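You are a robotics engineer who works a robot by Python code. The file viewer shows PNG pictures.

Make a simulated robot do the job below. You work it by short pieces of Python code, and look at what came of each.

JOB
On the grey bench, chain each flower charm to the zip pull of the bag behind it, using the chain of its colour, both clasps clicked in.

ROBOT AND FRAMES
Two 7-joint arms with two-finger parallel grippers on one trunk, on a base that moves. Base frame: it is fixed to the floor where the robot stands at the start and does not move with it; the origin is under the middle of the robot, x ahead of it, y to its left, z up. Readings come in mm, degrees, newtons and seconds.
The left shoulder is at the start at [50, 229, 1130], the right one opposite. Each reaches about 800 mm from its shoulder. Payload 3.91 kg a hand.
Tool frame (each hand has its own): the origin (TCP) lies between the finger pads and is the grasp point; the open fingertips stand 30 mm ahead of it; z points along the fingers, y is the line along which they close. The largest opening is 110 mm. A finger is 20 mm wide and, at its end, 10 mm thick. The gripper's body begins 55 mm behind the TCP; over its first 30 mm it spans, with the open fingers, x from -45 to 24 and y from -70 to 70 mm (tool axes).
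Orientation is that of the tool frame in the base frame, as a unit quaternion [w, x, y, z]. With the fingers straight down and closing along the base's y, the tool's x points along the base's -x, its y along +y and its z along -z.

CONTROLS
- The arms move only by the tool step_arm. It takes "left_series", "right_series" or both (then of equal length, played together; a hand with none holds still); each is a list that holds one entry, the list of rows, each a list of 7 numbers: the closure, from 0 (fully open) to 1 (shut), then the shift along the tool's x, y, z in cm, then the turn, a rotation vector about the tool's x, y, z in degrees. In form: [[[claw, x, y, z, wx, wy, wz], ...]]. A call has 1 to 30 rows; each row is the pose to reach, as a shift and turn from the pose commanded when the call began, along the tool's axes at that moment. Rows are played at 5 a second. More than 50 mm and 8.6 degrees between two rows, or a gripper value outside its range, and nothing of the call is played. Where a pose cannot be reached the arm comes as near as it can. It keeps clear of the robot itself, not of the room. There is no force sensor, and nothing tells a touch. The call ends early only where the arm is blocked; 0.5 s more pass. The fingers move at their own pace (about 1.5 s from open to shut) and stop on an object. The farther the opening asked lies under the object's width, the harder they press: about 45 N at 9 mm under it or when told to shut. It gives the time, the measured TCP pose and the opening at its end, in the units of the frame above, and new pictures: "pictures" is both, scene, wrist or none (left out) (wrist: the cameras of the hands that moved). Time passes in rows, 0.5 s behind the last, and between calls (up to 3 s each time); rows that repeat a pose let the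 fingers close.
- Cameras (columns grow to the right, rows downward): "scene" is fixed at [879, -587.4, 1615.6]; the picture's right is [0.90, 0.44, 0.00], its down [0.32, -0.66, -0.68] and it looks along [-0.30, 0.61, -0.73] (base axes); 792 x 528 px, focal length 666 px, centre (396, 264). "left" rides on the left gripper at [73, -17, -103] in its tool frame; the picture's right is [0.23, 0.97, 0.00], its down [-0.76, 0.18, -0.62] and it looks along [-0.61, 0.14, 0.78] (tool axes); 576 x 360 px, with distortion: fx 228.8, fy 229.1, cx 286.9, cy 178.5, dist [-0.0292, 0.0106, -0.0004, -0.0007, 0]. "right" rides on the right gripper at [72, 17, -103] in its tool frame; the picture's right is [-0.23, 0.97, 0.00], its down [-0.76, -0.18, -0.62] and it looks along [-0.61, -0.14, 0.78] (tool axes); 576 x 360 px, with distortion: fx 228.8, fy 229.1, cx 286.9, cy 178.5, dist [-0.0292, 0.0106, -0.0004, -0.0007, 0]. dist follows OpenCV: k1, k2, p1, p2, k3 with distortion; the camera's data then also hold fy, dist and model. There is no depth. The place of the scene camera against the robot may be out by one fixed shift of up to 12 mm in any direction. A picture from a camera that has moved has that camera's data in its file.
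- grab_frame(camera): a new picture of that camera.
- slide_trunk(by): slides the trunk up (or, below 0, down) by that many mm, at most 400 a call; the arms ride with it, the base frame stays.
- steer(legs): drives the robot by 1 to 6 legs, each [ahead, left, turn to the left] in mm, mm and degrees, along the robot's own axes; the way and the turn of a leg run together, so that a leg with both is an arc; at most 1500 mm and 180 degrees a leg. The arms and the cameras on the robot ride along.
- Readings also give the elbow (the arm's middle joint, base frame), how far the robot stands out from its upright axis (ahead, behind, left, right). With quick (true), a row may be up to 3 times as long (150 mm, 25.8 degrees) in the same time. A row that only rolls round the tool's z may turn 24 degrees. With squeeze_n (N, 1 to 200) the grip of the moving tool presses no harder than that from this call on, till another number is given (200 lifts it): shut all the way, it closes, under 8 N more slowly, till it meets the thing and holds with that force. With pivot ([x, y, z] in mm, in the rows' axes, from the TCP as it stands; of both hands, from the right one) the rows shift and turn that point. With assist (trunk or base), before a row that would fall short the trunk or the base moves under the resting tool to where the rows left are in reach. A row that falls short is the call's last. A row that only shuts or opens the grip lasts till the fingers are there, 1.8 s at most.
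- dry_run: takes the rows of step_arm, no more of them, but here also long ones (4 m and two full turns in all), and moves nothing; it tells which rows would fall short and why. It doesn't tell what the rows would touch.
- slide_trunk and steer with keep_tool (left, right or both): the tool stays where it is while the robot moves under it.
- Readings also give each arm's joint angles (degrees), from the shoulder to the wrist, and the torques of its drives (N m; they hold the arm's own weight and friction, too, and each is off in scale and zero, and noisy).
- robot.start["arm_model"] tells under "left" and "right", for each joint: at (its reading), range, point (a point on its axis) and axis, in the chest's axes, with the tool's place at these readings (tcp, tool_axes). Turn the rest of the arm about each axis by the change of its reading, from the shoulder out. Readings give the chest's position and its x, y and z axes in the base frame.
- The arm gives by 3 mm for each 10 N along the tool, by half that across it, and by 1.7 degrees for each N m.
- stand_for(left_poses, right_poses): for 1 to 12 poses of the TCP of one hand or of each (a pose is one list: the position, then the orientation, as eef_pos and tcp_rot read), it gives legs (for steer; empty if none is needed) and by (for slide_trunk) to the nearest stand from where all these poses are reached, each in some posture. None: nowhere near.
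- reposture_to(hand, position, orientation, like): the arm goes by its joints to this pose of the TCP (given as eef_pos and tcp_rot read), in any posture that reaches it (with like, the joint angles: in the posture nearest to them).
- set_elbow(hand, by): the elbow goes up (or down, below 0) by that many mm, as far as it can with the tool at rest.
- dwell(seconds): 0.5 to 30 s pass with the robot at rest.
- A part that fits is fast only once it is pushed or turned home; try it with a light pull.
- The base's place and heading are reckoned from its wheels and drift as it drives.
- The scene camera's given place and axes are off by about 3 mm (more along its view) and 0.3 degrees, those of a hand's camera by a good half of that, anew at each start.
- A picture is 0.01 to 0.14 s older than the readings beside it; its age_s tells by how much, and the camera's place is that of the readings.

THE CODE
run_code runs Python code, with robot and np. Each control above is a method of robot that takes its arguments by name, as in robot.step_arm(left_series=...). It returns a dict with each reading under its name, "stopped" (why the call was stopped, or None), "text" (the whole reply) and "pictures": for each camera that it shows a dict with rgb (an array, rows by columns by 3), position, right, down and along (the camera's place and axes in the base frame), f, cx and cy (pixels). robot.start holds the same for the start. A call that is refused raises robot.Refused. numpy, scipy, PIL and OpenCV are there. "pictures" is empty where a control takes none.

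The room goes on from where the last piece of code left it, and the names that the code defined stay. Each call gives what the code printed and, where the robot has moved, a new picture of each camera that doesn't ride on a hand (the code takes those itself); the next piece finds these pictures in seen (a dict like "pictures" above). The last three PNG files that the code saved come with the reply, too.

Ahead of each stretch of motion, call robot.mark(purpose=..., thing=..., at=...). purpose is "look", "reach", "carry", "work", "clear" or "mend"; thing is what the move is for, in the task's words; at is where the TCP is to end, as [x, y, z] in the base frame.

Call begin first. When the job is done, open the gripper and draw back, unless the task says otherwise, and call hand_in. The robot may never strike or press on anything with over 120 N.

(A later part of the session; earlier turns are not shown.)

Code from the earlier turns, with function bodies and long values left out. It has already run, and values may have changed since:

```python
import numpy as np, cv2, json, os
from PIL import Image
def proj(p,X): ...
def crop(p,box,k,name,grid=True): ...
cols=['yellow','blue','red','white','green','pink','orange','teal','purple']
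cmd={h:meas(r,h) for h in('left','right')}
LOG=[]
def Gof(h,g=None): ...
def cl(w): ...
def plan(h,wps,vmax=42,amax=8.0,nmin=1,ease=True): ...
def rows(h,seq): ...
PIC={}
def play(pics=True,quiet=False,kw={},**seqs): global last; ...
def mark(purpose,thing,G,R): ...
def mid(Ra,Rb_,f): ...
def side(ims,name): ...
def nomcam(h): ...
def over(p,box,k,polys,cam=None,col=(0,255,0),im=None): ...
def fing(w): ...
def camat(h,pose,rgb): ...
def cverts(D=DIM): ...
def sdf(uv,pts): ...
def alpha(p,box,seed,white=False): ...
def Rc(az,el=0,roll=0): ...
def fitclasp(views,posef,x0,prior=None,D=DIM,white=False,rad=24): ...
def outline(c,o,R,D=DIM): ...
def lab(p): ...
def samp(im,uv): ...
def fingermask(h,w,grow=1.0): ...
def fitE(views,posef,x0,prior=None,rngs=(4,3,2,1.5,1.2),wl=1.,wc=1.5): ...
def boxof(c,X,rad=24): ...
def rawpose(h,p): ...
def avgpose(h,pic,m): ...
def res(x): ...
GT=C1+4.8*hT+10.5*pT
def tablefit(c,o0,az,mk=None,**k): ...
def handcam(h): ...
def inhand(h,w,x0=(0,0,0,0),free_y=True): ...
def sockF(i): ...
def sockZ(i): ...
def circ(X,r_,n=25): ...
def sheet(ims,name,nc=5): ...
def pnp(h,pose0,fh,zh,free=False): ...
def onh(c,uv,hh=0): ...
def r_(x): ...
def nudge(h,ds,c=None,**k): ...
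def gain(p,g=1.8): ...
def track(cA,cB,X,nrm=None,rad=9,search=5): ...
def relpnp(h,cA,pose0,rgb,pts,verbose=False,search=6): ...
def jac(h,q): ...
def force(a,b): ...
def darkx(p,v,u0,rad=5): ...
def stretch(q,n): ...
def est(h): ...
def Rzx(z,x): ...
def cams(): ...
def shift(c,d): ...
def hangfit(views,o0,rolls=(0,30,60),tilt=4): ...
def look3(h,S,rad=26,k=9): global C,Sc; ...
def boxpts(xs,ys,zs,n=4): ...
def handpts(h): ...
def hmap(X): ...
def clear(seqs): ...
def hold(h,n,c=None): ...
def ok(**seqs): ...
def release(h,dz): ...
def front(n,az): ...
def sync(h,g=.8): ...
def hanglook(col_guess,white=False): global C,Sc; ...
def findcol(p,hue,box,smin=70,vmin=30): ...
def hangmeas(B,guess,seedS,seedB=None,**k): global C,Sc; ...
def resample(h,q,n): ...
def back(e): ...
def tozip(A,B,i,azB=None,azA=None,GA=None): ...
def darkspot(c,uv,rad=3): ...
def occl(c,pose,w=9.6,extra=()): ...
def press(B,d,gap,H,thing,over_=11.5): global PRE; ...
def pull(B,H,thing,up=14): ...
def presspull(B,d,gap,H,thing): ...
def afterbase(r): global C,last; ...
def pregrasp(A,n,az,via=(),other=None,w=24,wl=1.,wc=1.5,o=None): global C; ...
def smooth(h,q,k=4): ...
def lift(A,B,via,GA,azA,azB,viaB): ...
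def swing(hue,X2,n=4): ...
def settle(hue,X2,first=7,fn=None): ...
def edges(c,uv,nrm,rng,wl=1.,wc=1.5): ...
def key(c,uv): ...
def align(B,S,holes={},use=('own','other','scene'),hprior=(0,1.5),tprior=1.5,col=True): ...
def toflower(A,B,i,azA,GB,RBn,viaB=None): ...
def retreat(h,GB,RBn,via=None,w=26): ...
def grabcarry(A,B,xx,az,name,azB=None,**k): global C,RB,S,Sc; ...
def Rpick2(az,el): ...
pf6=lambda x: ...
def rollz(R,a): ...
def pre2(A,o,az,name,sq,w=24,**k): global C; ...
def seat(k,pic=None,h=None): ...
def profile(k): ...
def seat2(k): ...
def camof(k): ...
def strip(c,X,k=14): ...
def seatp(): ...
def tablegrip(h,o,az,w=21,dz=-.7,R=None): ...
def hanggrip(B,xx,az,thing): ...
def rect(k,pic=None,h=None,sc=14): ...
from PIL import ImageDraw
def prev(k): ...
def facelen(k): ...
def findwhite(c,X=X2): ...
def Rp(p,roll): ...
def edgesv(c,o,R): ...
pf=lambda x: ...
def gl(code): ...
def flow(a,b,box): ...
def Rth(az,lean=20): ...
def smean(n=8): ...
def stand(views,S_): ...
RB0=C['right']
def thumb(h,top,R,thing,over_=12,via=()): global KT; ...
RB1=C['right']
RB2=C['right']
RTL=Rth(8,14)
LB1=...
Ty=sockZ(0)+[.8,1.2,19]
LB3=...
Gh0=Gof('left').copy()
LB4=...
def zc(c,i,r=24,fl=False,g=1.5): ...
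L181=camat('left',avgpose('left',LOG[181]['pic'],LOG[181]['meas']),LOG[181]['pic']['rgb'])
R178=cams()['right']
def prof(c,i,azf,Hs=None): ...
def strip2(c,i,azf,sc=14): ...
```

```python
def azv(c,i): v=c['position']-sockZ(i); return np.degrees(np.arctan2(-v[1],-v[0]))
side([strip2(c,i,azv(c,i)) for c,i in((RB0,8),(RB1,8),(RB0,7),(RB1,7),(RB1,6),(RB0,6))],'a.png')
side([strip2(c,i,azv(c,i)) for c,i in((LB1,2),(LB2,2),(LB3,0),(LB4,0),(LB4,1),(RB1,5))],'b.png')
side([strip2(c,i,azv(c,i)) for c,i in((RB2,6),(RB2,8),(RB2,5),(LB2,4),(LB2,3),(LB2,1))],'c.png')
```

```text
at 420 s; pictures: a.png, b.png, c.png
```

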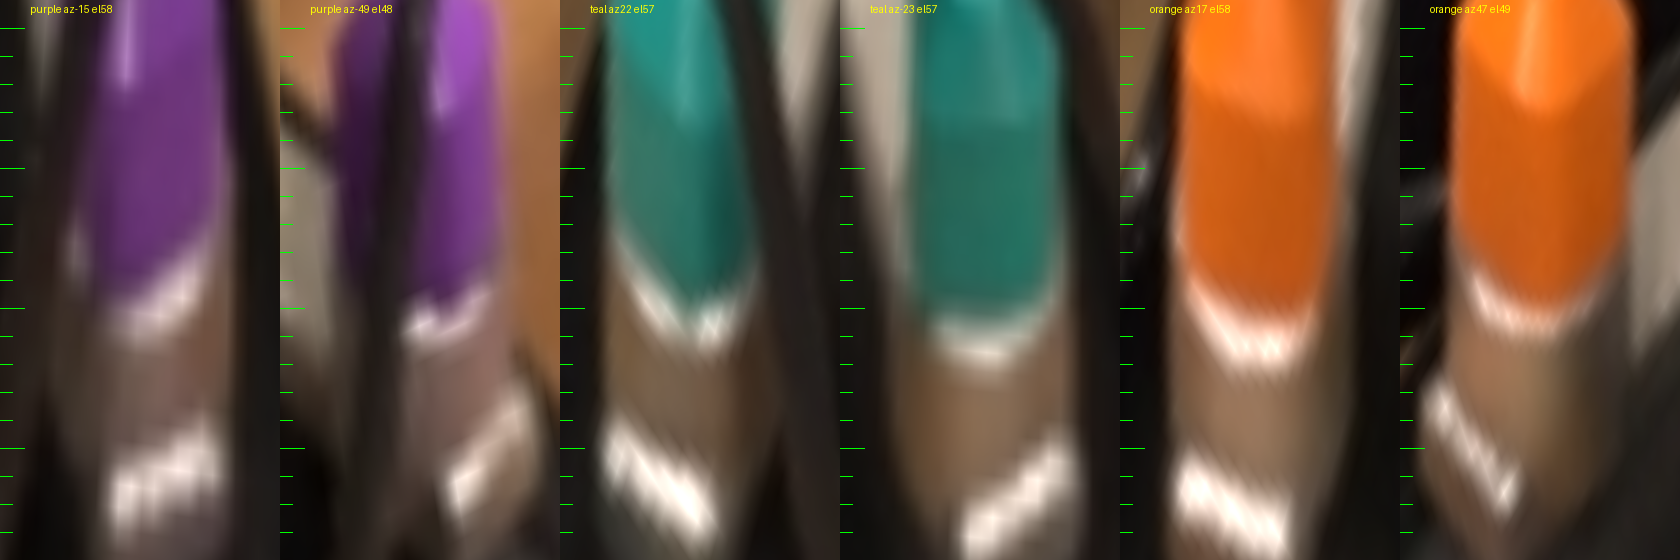

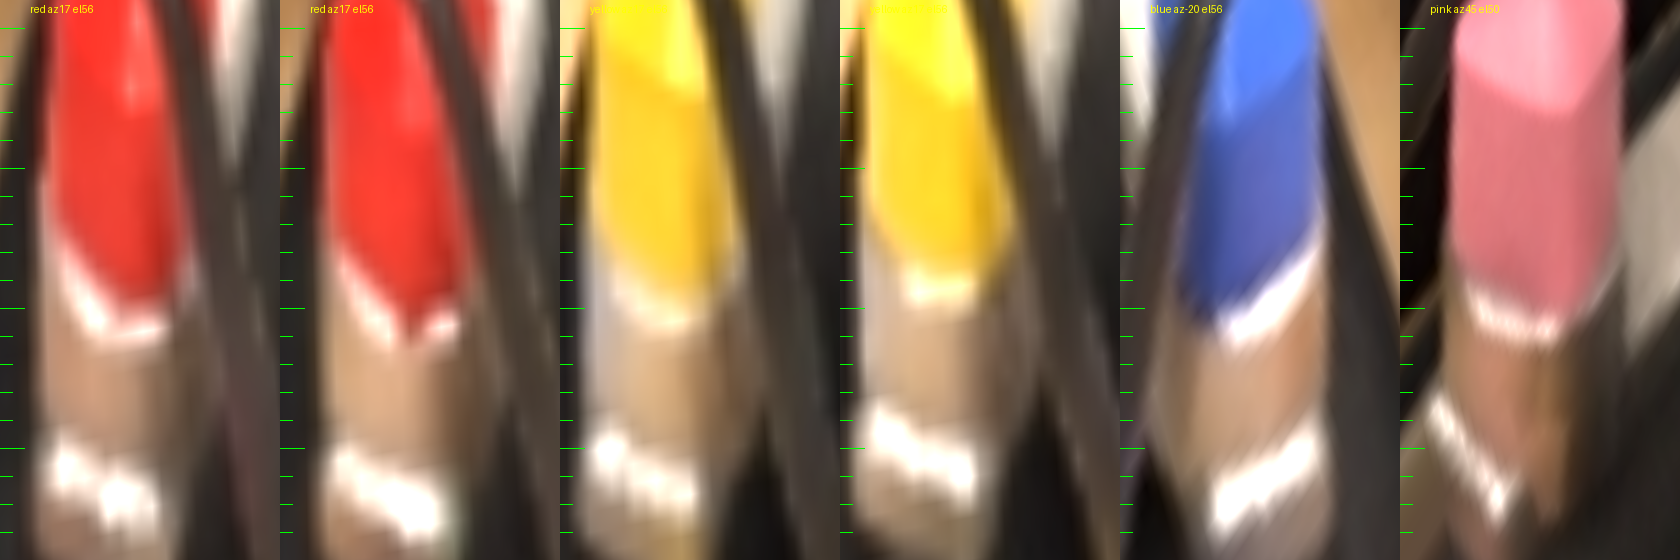

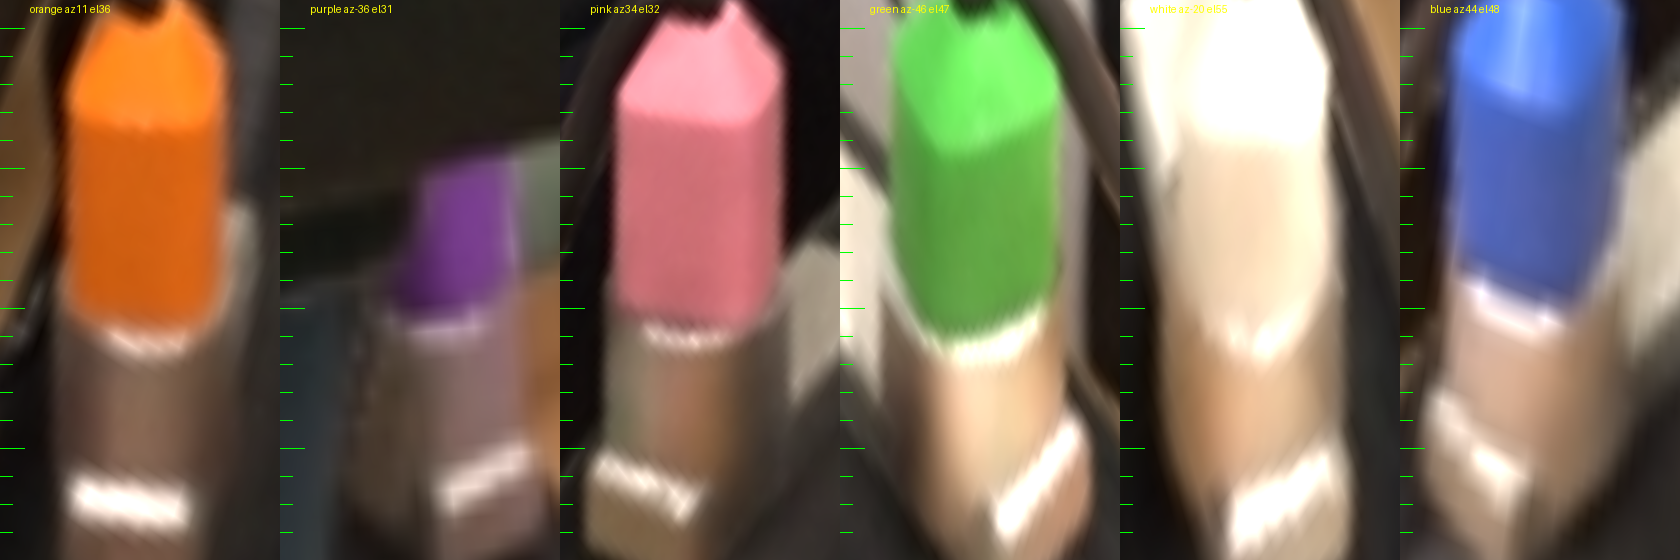

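```python
def thumbrows(h,top,R,via,over_=16,vmax=26):
    Gc=np.array(top,float)+[0,0,3.5]+4*R[:,2]
    q=plan(h,list(via)+[(Gc+[0,0,4],R,1)],vmax=vmax)
    return q+[(Gc+[0,0,z]-R@GT,R,1) for z in(0,-4,-8,-over_+2,-over_)],Gc
kL=len(LOG)-1; G=Gof('left'); Tb=sockZ(1)+[3.3,2.3,19]; Gb=Tb+[0,0,3.5]+4*RTL[:,2]
ql,Gc=thumbrows('left',Tb,RTL,[(np.array([803.5,160,990.]),RTL,1),(Gb+[0,2,15],RTL,1)])
RT=Rth(-12,13); To=sockZ(6)+[1,0,19]; Gho=To+[0,0,22]+4*RT[:,2]
qr=plan('right',[(np.array([730,-225,1008.]),mid(cmd['right'][1],RT,.7),.85),(Gho,RT,1)],vmax=28)
n=max(len(ql),len(qr)); ql=hold('left',n-len(ql))+ql
d_=robot.dry_run(left_series=[rows('left',ql)],right_series=[rows('right',stretch(list(qr),n))])['text']; c_=clear({'left':ql,'right':qr}); print(len(ql),len(qr),d_[:200],c_)
if 'every row' in d_ and c_['hands'][0]>40:
    mark("work","press blue clasp in the zip pull home",Gc,RTL); play(left=ql,right=qr); print(force(kL,len(LOG)-2)[0],(est('left')[0]+30*est('left')[1][:,2]))
    C=cams(); RB5=C['right']
    side([crop(gain(C['left'],1.3),(262,85,310,140),9,None),over(gain(RB5,1.4),boxof(RB5,sockZ(6)+[0,0,8],30),9,outline(RB5,sockZ(6),Rp([0,0,-1],10)))],'a.png')
```

```text
11 11 every row is in reach {'left': (1, 10), 'right': (36, 10), 'hands': (205, 10)}
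#188 left t=423.7 G=[804.93 131.07 950.32] err=[-3.11 -1.43 11.66] rot=[-0.23 -0.95  0.38] w=0.1 q=[  96    4  -96   40  -92   80 -135] elb=[ 495.  281. 1170.] chz=1135.9
#189 right t=423.7 G=[ 801.6  -199.45  984.8 ] err=[ 0.43 -0.04  0.25] rot=[-0.15 -0.32  0.04] w=0.0 q=[ 101   23 -100   46  -86   81 -146] elb=[ 469. -283. 1185.] chz=1135.9
[-1.94 -1.11 23.29] [802.29 129.97 966.03]
at 425 s; pictures: scene, a.png
```

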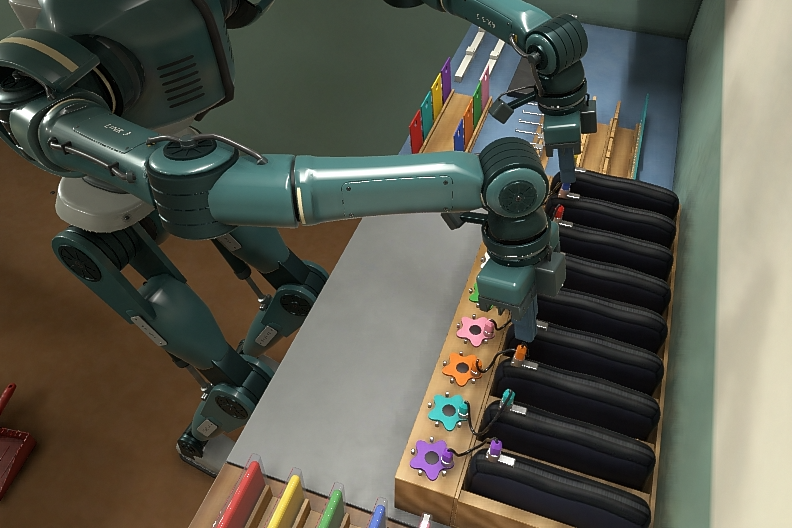

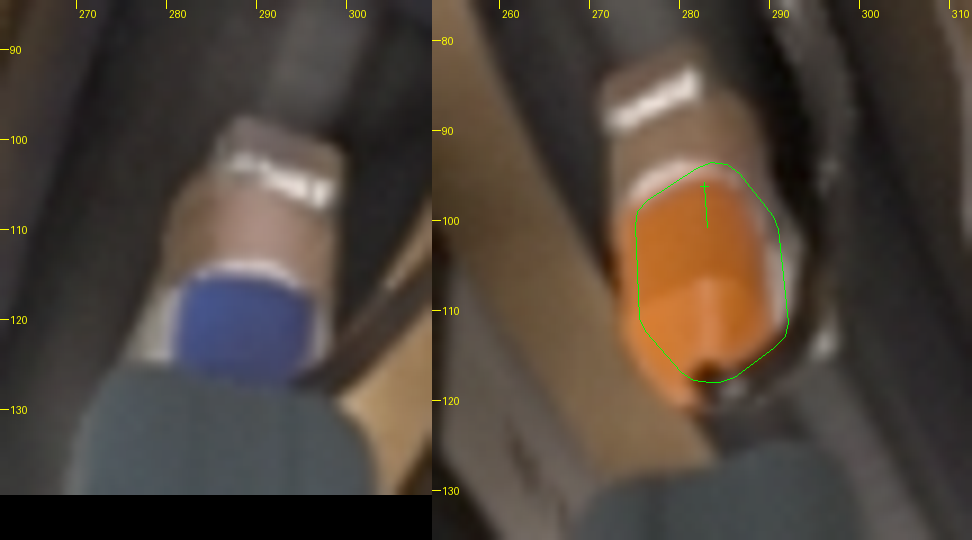

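```python
kR=len(LOG)-1; G=Gof('left'); RL=Rth(0,35); GL=np.array([590,300,1030.])
ql=plan('left',[(G+[0,0,36],RTL,1),(np.array([740,170,1015.]),mid(RTL,RL,.3),.8),(GL,RL,cl(60))],vmax=34)
qr,Gc=thumbrows('right',To+[0,-.7,0],RT,[],over_=19,vmax=14)
n=max(len(ql),len(qr)); qr=hold('right',n-len(qr))+qr
d_=robot.dry_run(left_series=[rows('left',stretch(list(ql),n))],right_series=[rows('right',qr)])['text']; c_=clear({'left':ql,'right':qr}); print(len(ql),len(qr),d_[:200],c_)
if 'every row' in d_:
    mark("work","press orange clasp in the zip pull home",Gc,RT); play(left=ql,right=qr); print(force(kR,-1)[0],(est('right')[0]+30*est('right')[1][:,2])); ko=len(LOG)-1
    G=Gof('right'); Tp=sockZ(5)+[1,-.3,19]; Gh=Tp+[0,0,22]+4*RT[:,2]
    q=plan('right',[(G+[0,0,33],RT,1),(np.array([801,-172,992.]),RT,1),(Gh,RT,1)],vmax=22)
    mark("reach","pink clasp in the zip pull",Gh,RT); play(right=q); C=cams(); RB6=C['right']
    side([crop(gain(LOG[ko]['pic'],1.4),(258,85,306,140),9,None),over(gain(RB6,1.4),boxof(RB6,sockZ(5)+[0,0,8],30),9,outline(RB6,sockZ(5),Rp([0,0,-1],20))),strip2(RB6,6,azv(RB6,6))],'a.png')
```

```text
11 11 every row is in reach {'left': (20, 0), 'right': (-1, 10), 'hands': (204, 0)}
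#190 left t=431.7 G=[ 590.  300. 1030.] err=[-3.53 -1.02  1.45] rot=[ 0.17 -0.25  0.28] w=59.7 q=[ 111   68  -96  131 -107   80 -114] elb=[ 309.  557. 1182.] chz=1136.7
#191 right t=431.7 G=[ 801.6  -200.15  947.3 ] err=[ 0.46  0.95 14.05] rot=[-0.   -0.8   0.07] w=0.0 q=[  98   24 -101   47  -87   78 -145] elb=[ 470. -289. 1173.] chz=1136.7
[-2.25  0.52 21.98] [ 802.68 -199.02  966.27]
#192 right t=434.4 G=[ 801.79 -134.17  984.8 ] err=[ 0.58 -1.22 -0.25] rot=[-0.22  0.05  0.14] w=0.0 q=[ 100   16 -100   44  -87   82 -140] elb=[ 481. -244. 1186.] chz=1137.1
at 434 s; pictures: scene, a.png
```

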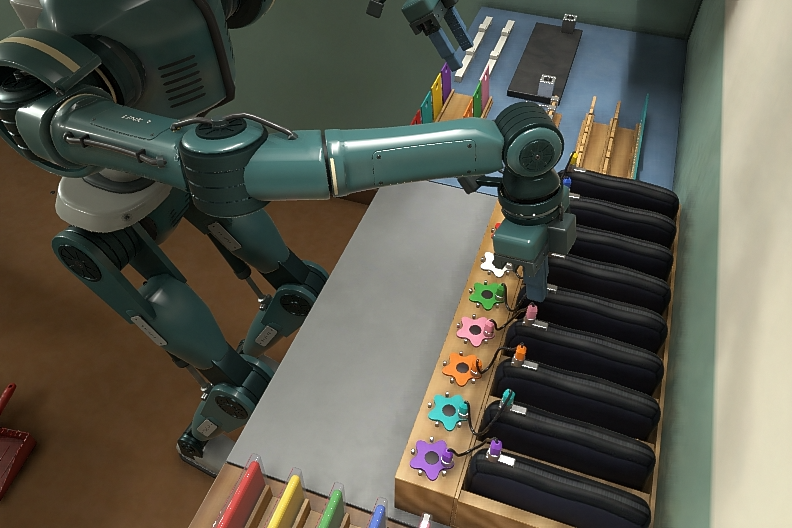

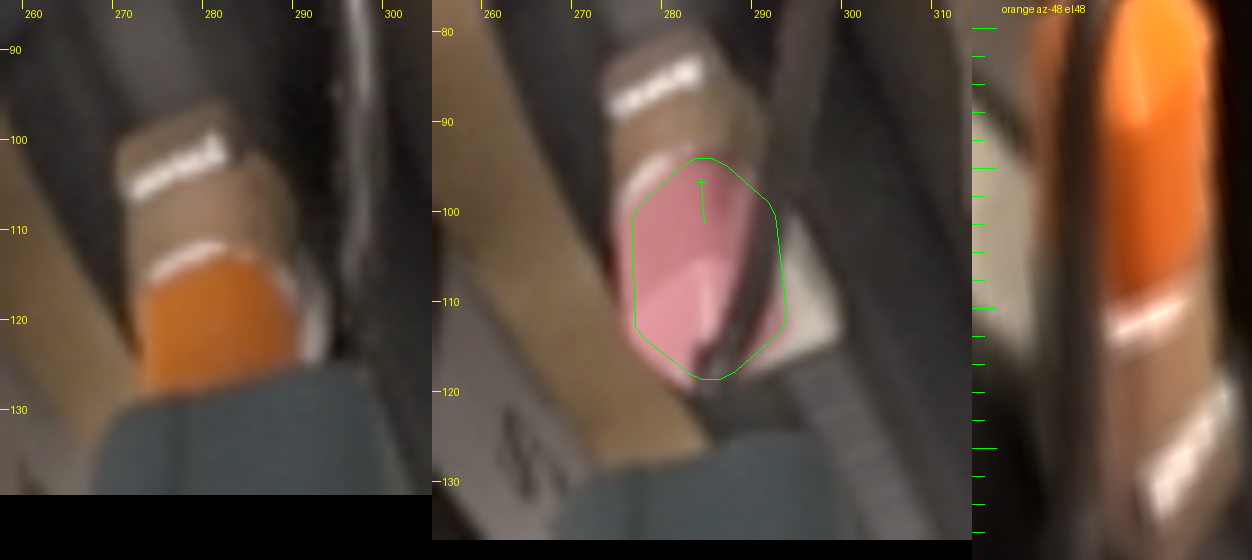

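```python
kR=len(LOG)-1
qr,Gc=thumbrows('right',Tp+[-.5,0,0],RT,[],over_=19,vmax=14)
d_=robot.dry_run(right_series=[rows('right',qr)])['text']; print(d_[:200])
if 'every row' in d_:
    mark("work","press pink clasp in the zip pull home",Gc,RT); play(right=qr); print(force(kR,-1)[0],(est('right')[0]+30*est('right')[1][:,2])); kp=len(LOG)-1
    G=Gof('right'); RR=Rth(0,35); GR=np.array([590,-230,1030.])
    q=plan('right',[(G+[0,0,38],RT,1),(np.array([740,-155,1015.]),mid(RT,RR,.3),.8),(GR,RR,cl(60))],vmax=32)
    d_=robot.dry_run(right_series=[rows('right',q)])['text']; print(d_[:200],clear({'right':q}))
    if 'every row' in d_:
        mark("clear","pink clasp in the zip pull",GR,RR); play(right=q)
    crop(gain(LOG[kp]['pic'],1.4),(258,85,306,140),9,'a.png')
SF=smean(); crop(gain(SF,1.25),(400,140,610,490),4,'b.png')
Image.fromarray(gain(PIC['right'],1.2)['rgb']).resize((1440,900),Image.LANCZOS).save('c.png')
```

```text
every row is in reach
#193 right t=436.2 G=[ 801.29 -134.17  947.3 ] err=[-1.17 -0.65 14.55] rot=[-0.18 -0.66 -0.19] w=0.0 q=[  99   17 -103   47  -85   78 -138] elb=[ 480. -252. 1180.] chz=1134.7
[-4.84 -1.62 23.08] [ 800.26 -135.04  965.32]
every row is in reach {'right': (15, 0), 'hands': (335, 1)}
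#194 right t=439.8 G=[ 590. -230. 1030.] err=[-1.47 -0.14 -0.25] rot=[-0.17  0.17 -0.09] w=59.5 q=[ 118   72 -103  130 -105   76 -120] elb=[ 285. -469. 1184.] chz=1136.4
at 440 s; pictures: scene, a.png, b.png, c.png
```

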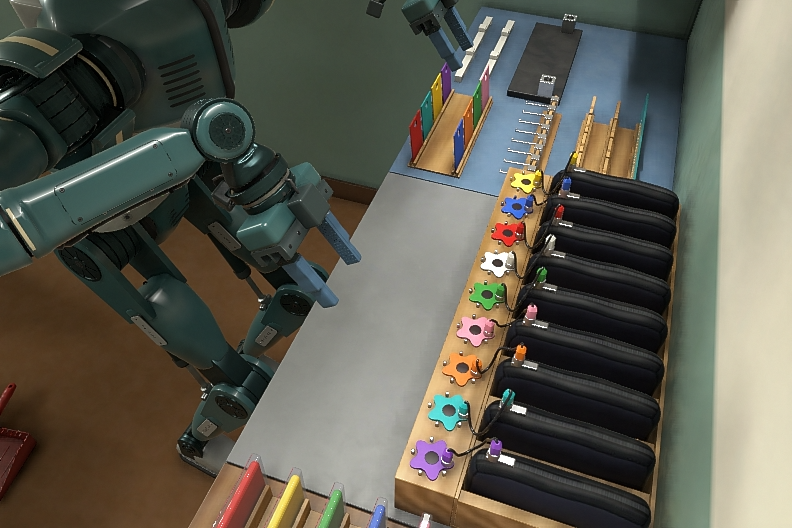

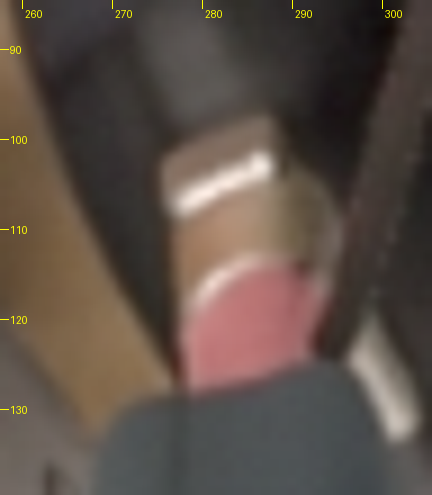

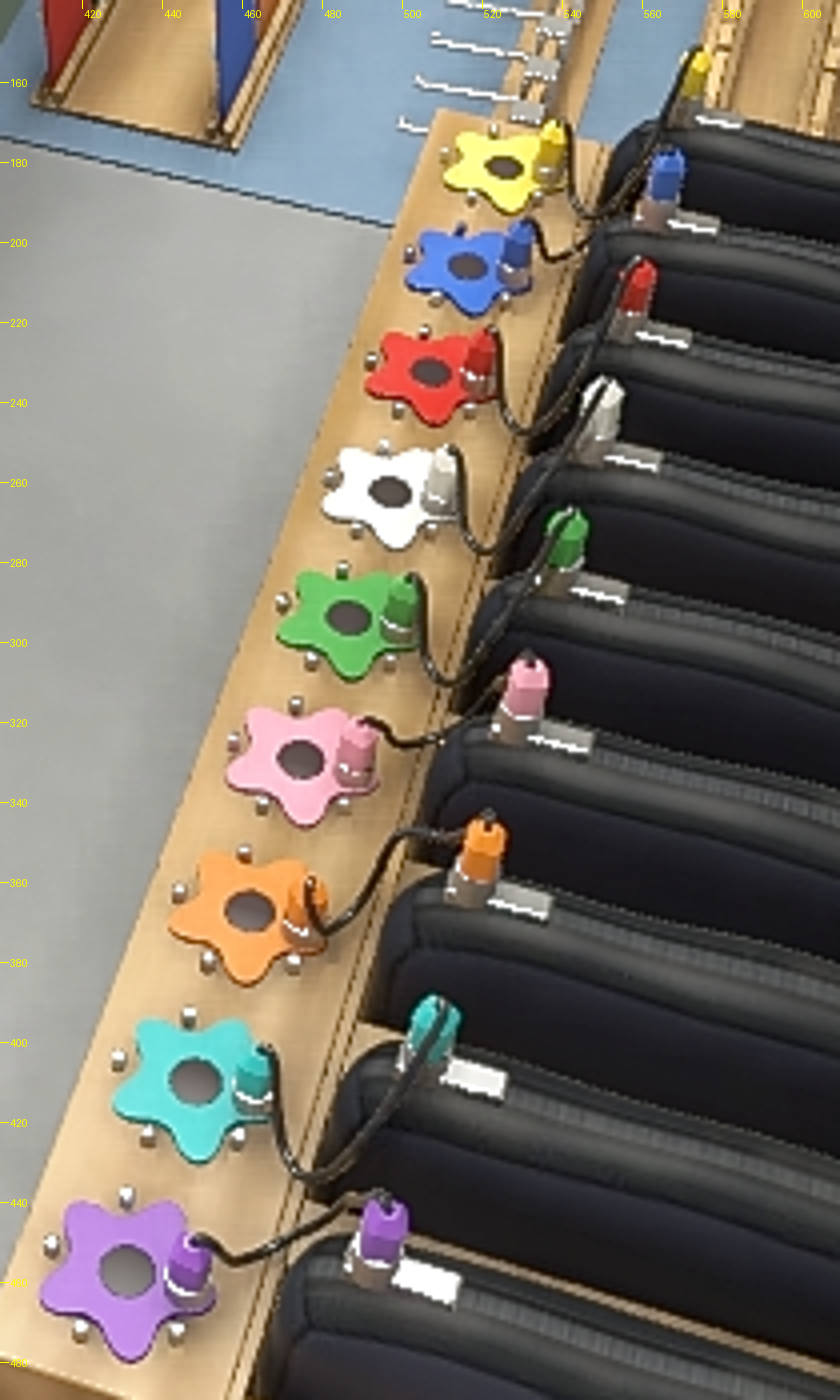

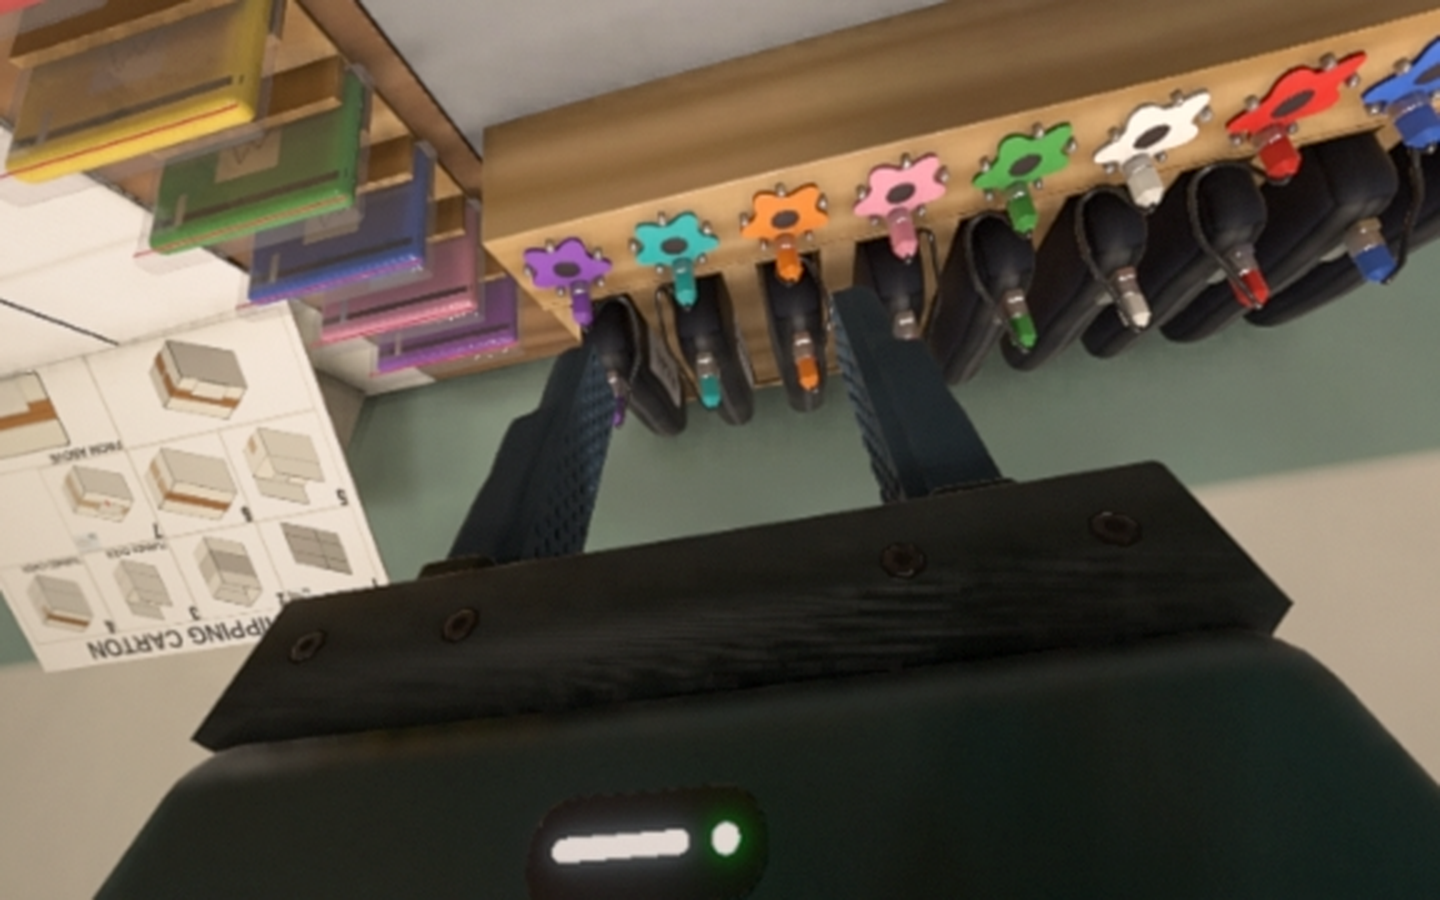

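```python
s0=robot.start['pictures']['scene']['rgb']
Image.fromarray(np.concatenate([s0,SF['rgb']],1)).save('a.png')
def stripF(c,i,sc=12):
    S_=sockF(i); v=c['position']-S_; a=np.arctan2(-v[1],-v[0]); n=np.array([-np.cos(a),-np.sin(a),0]); s=np.cross([0,0,1],n)
    T,Y=np.meshgrid(np.arange(24,-14,-1/sc),np.arange(-9,9,1/sc),indexing='ij'); X=S_+5.1*n+Y.reshape(-1,1)*s+T.reshape(-1,1)*np.array([0,0,1.])
    V=samp(c['rgb'].astype(float),proj(c,X)).reshape(T.shape+(3,)); return Image.fromarray(np.clip(V*1.3,0,255).astype(np.uint8))
side([stripF(c,i) for c,i in((RB2,8),(RB2,7),(RB2,6),(L181,5),(L181,4),(L181,6))],'b.png')
for k in range(20,31):
    L=LOG[k]
    if L.get('cmd') is not None and L.get('pic') is not None:
        G=L['cmd'][0]+L['cmd'][1]@GT; print(k,L['h'],G,L['w'],tuple(map(float,seat(k))) if G[0]>740 else '')
for k in range(0,20):
    L=LOG[k]
    if L.get('cmd') is not None and L.get('pic') is not None:
        G=L['cmd'][0]+L['cmd'][1]@GT
        if G[0]>740: print(k,L['h'],G,L['w'],tuple(map(float,seat(k))))
```

```text
20 left [ 800.2 -199.2  957.5] 9.6 (1.03, -13.61, 14.64)
21 left [ 800.8 -199.4  935.5] 9.6 (0.68, -13.61, 14.29)
22 left [ 800.8 -199.4  950.5] 9.6 (0.94, -13.62, 14.56)
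24 left [640.  45. 945.] 25.8 
25 right [555.79 -68.74 828.9 ] 24.5 
26 right [557.92 -62.44 806.9 ] 9.6 
27 left [613.65 -63.36 898.  ] 25.8 
28 right [ 655.  -55. 1060.] 9.6 
29 left [646.47 -78.41 897.59] 9.5 
30 right [ 768.1 -148.1 1012.4] 9.6 (-1.64, -14.2, 12.56)
3 right [ 747.62 -198.16  913.5 ] 9.6 (3.19, -13.12, 16.31)
4 right [ 747.16 -198.37  901.11] 9.6 (3.38, -13.09, 16.47)
5 right [ 747.16 -199.07  896.11] 9.6 (4.68, -13.09, 17.77)
6 right [ 747.26 -198.17  902.6 ] 9.6 (3.45, -13.12, 16.58)
7 right [ 747.26 -197.77  886.6 ] 9.6 (1.05, -13.15, 14.2)
8 right [ 747.26 -197.77  899.6 ] 9.6 (1.13, -13.13, 14.26)
19 left [ 798.36 -198.63  964.7 ] 9.6 (2.29, -13.86, 16.16)
at 440 s; pictures: a.png, b.png
```

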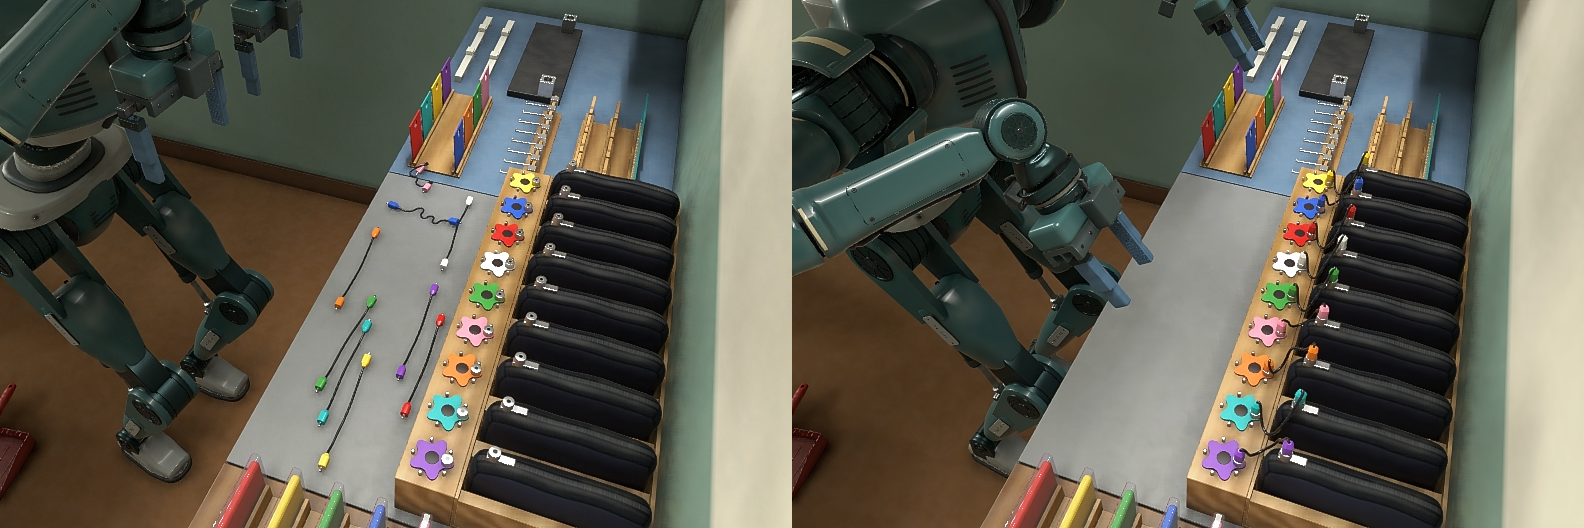

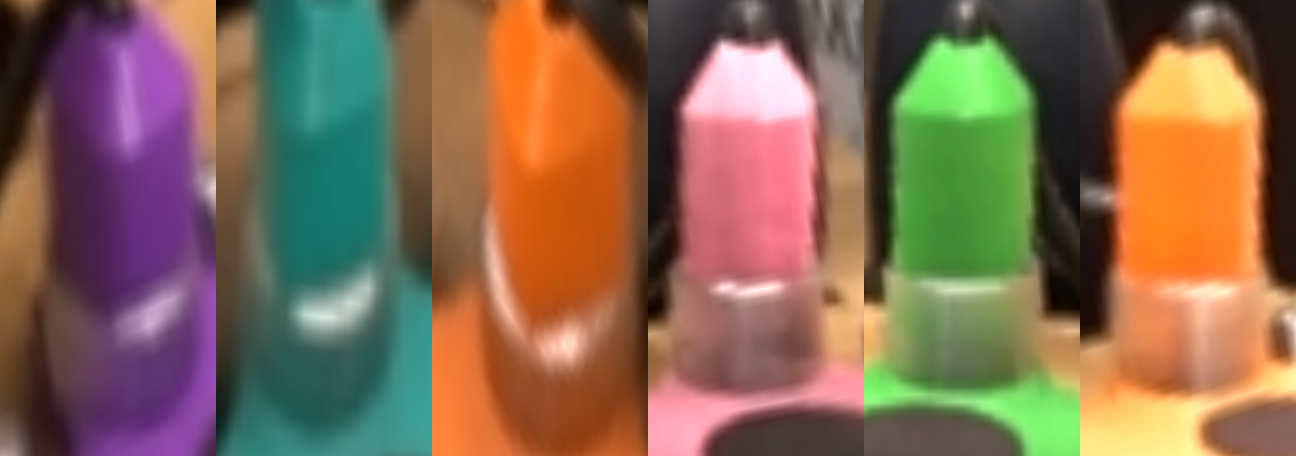

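Request:
hand_in()

```text
Handed in.
```

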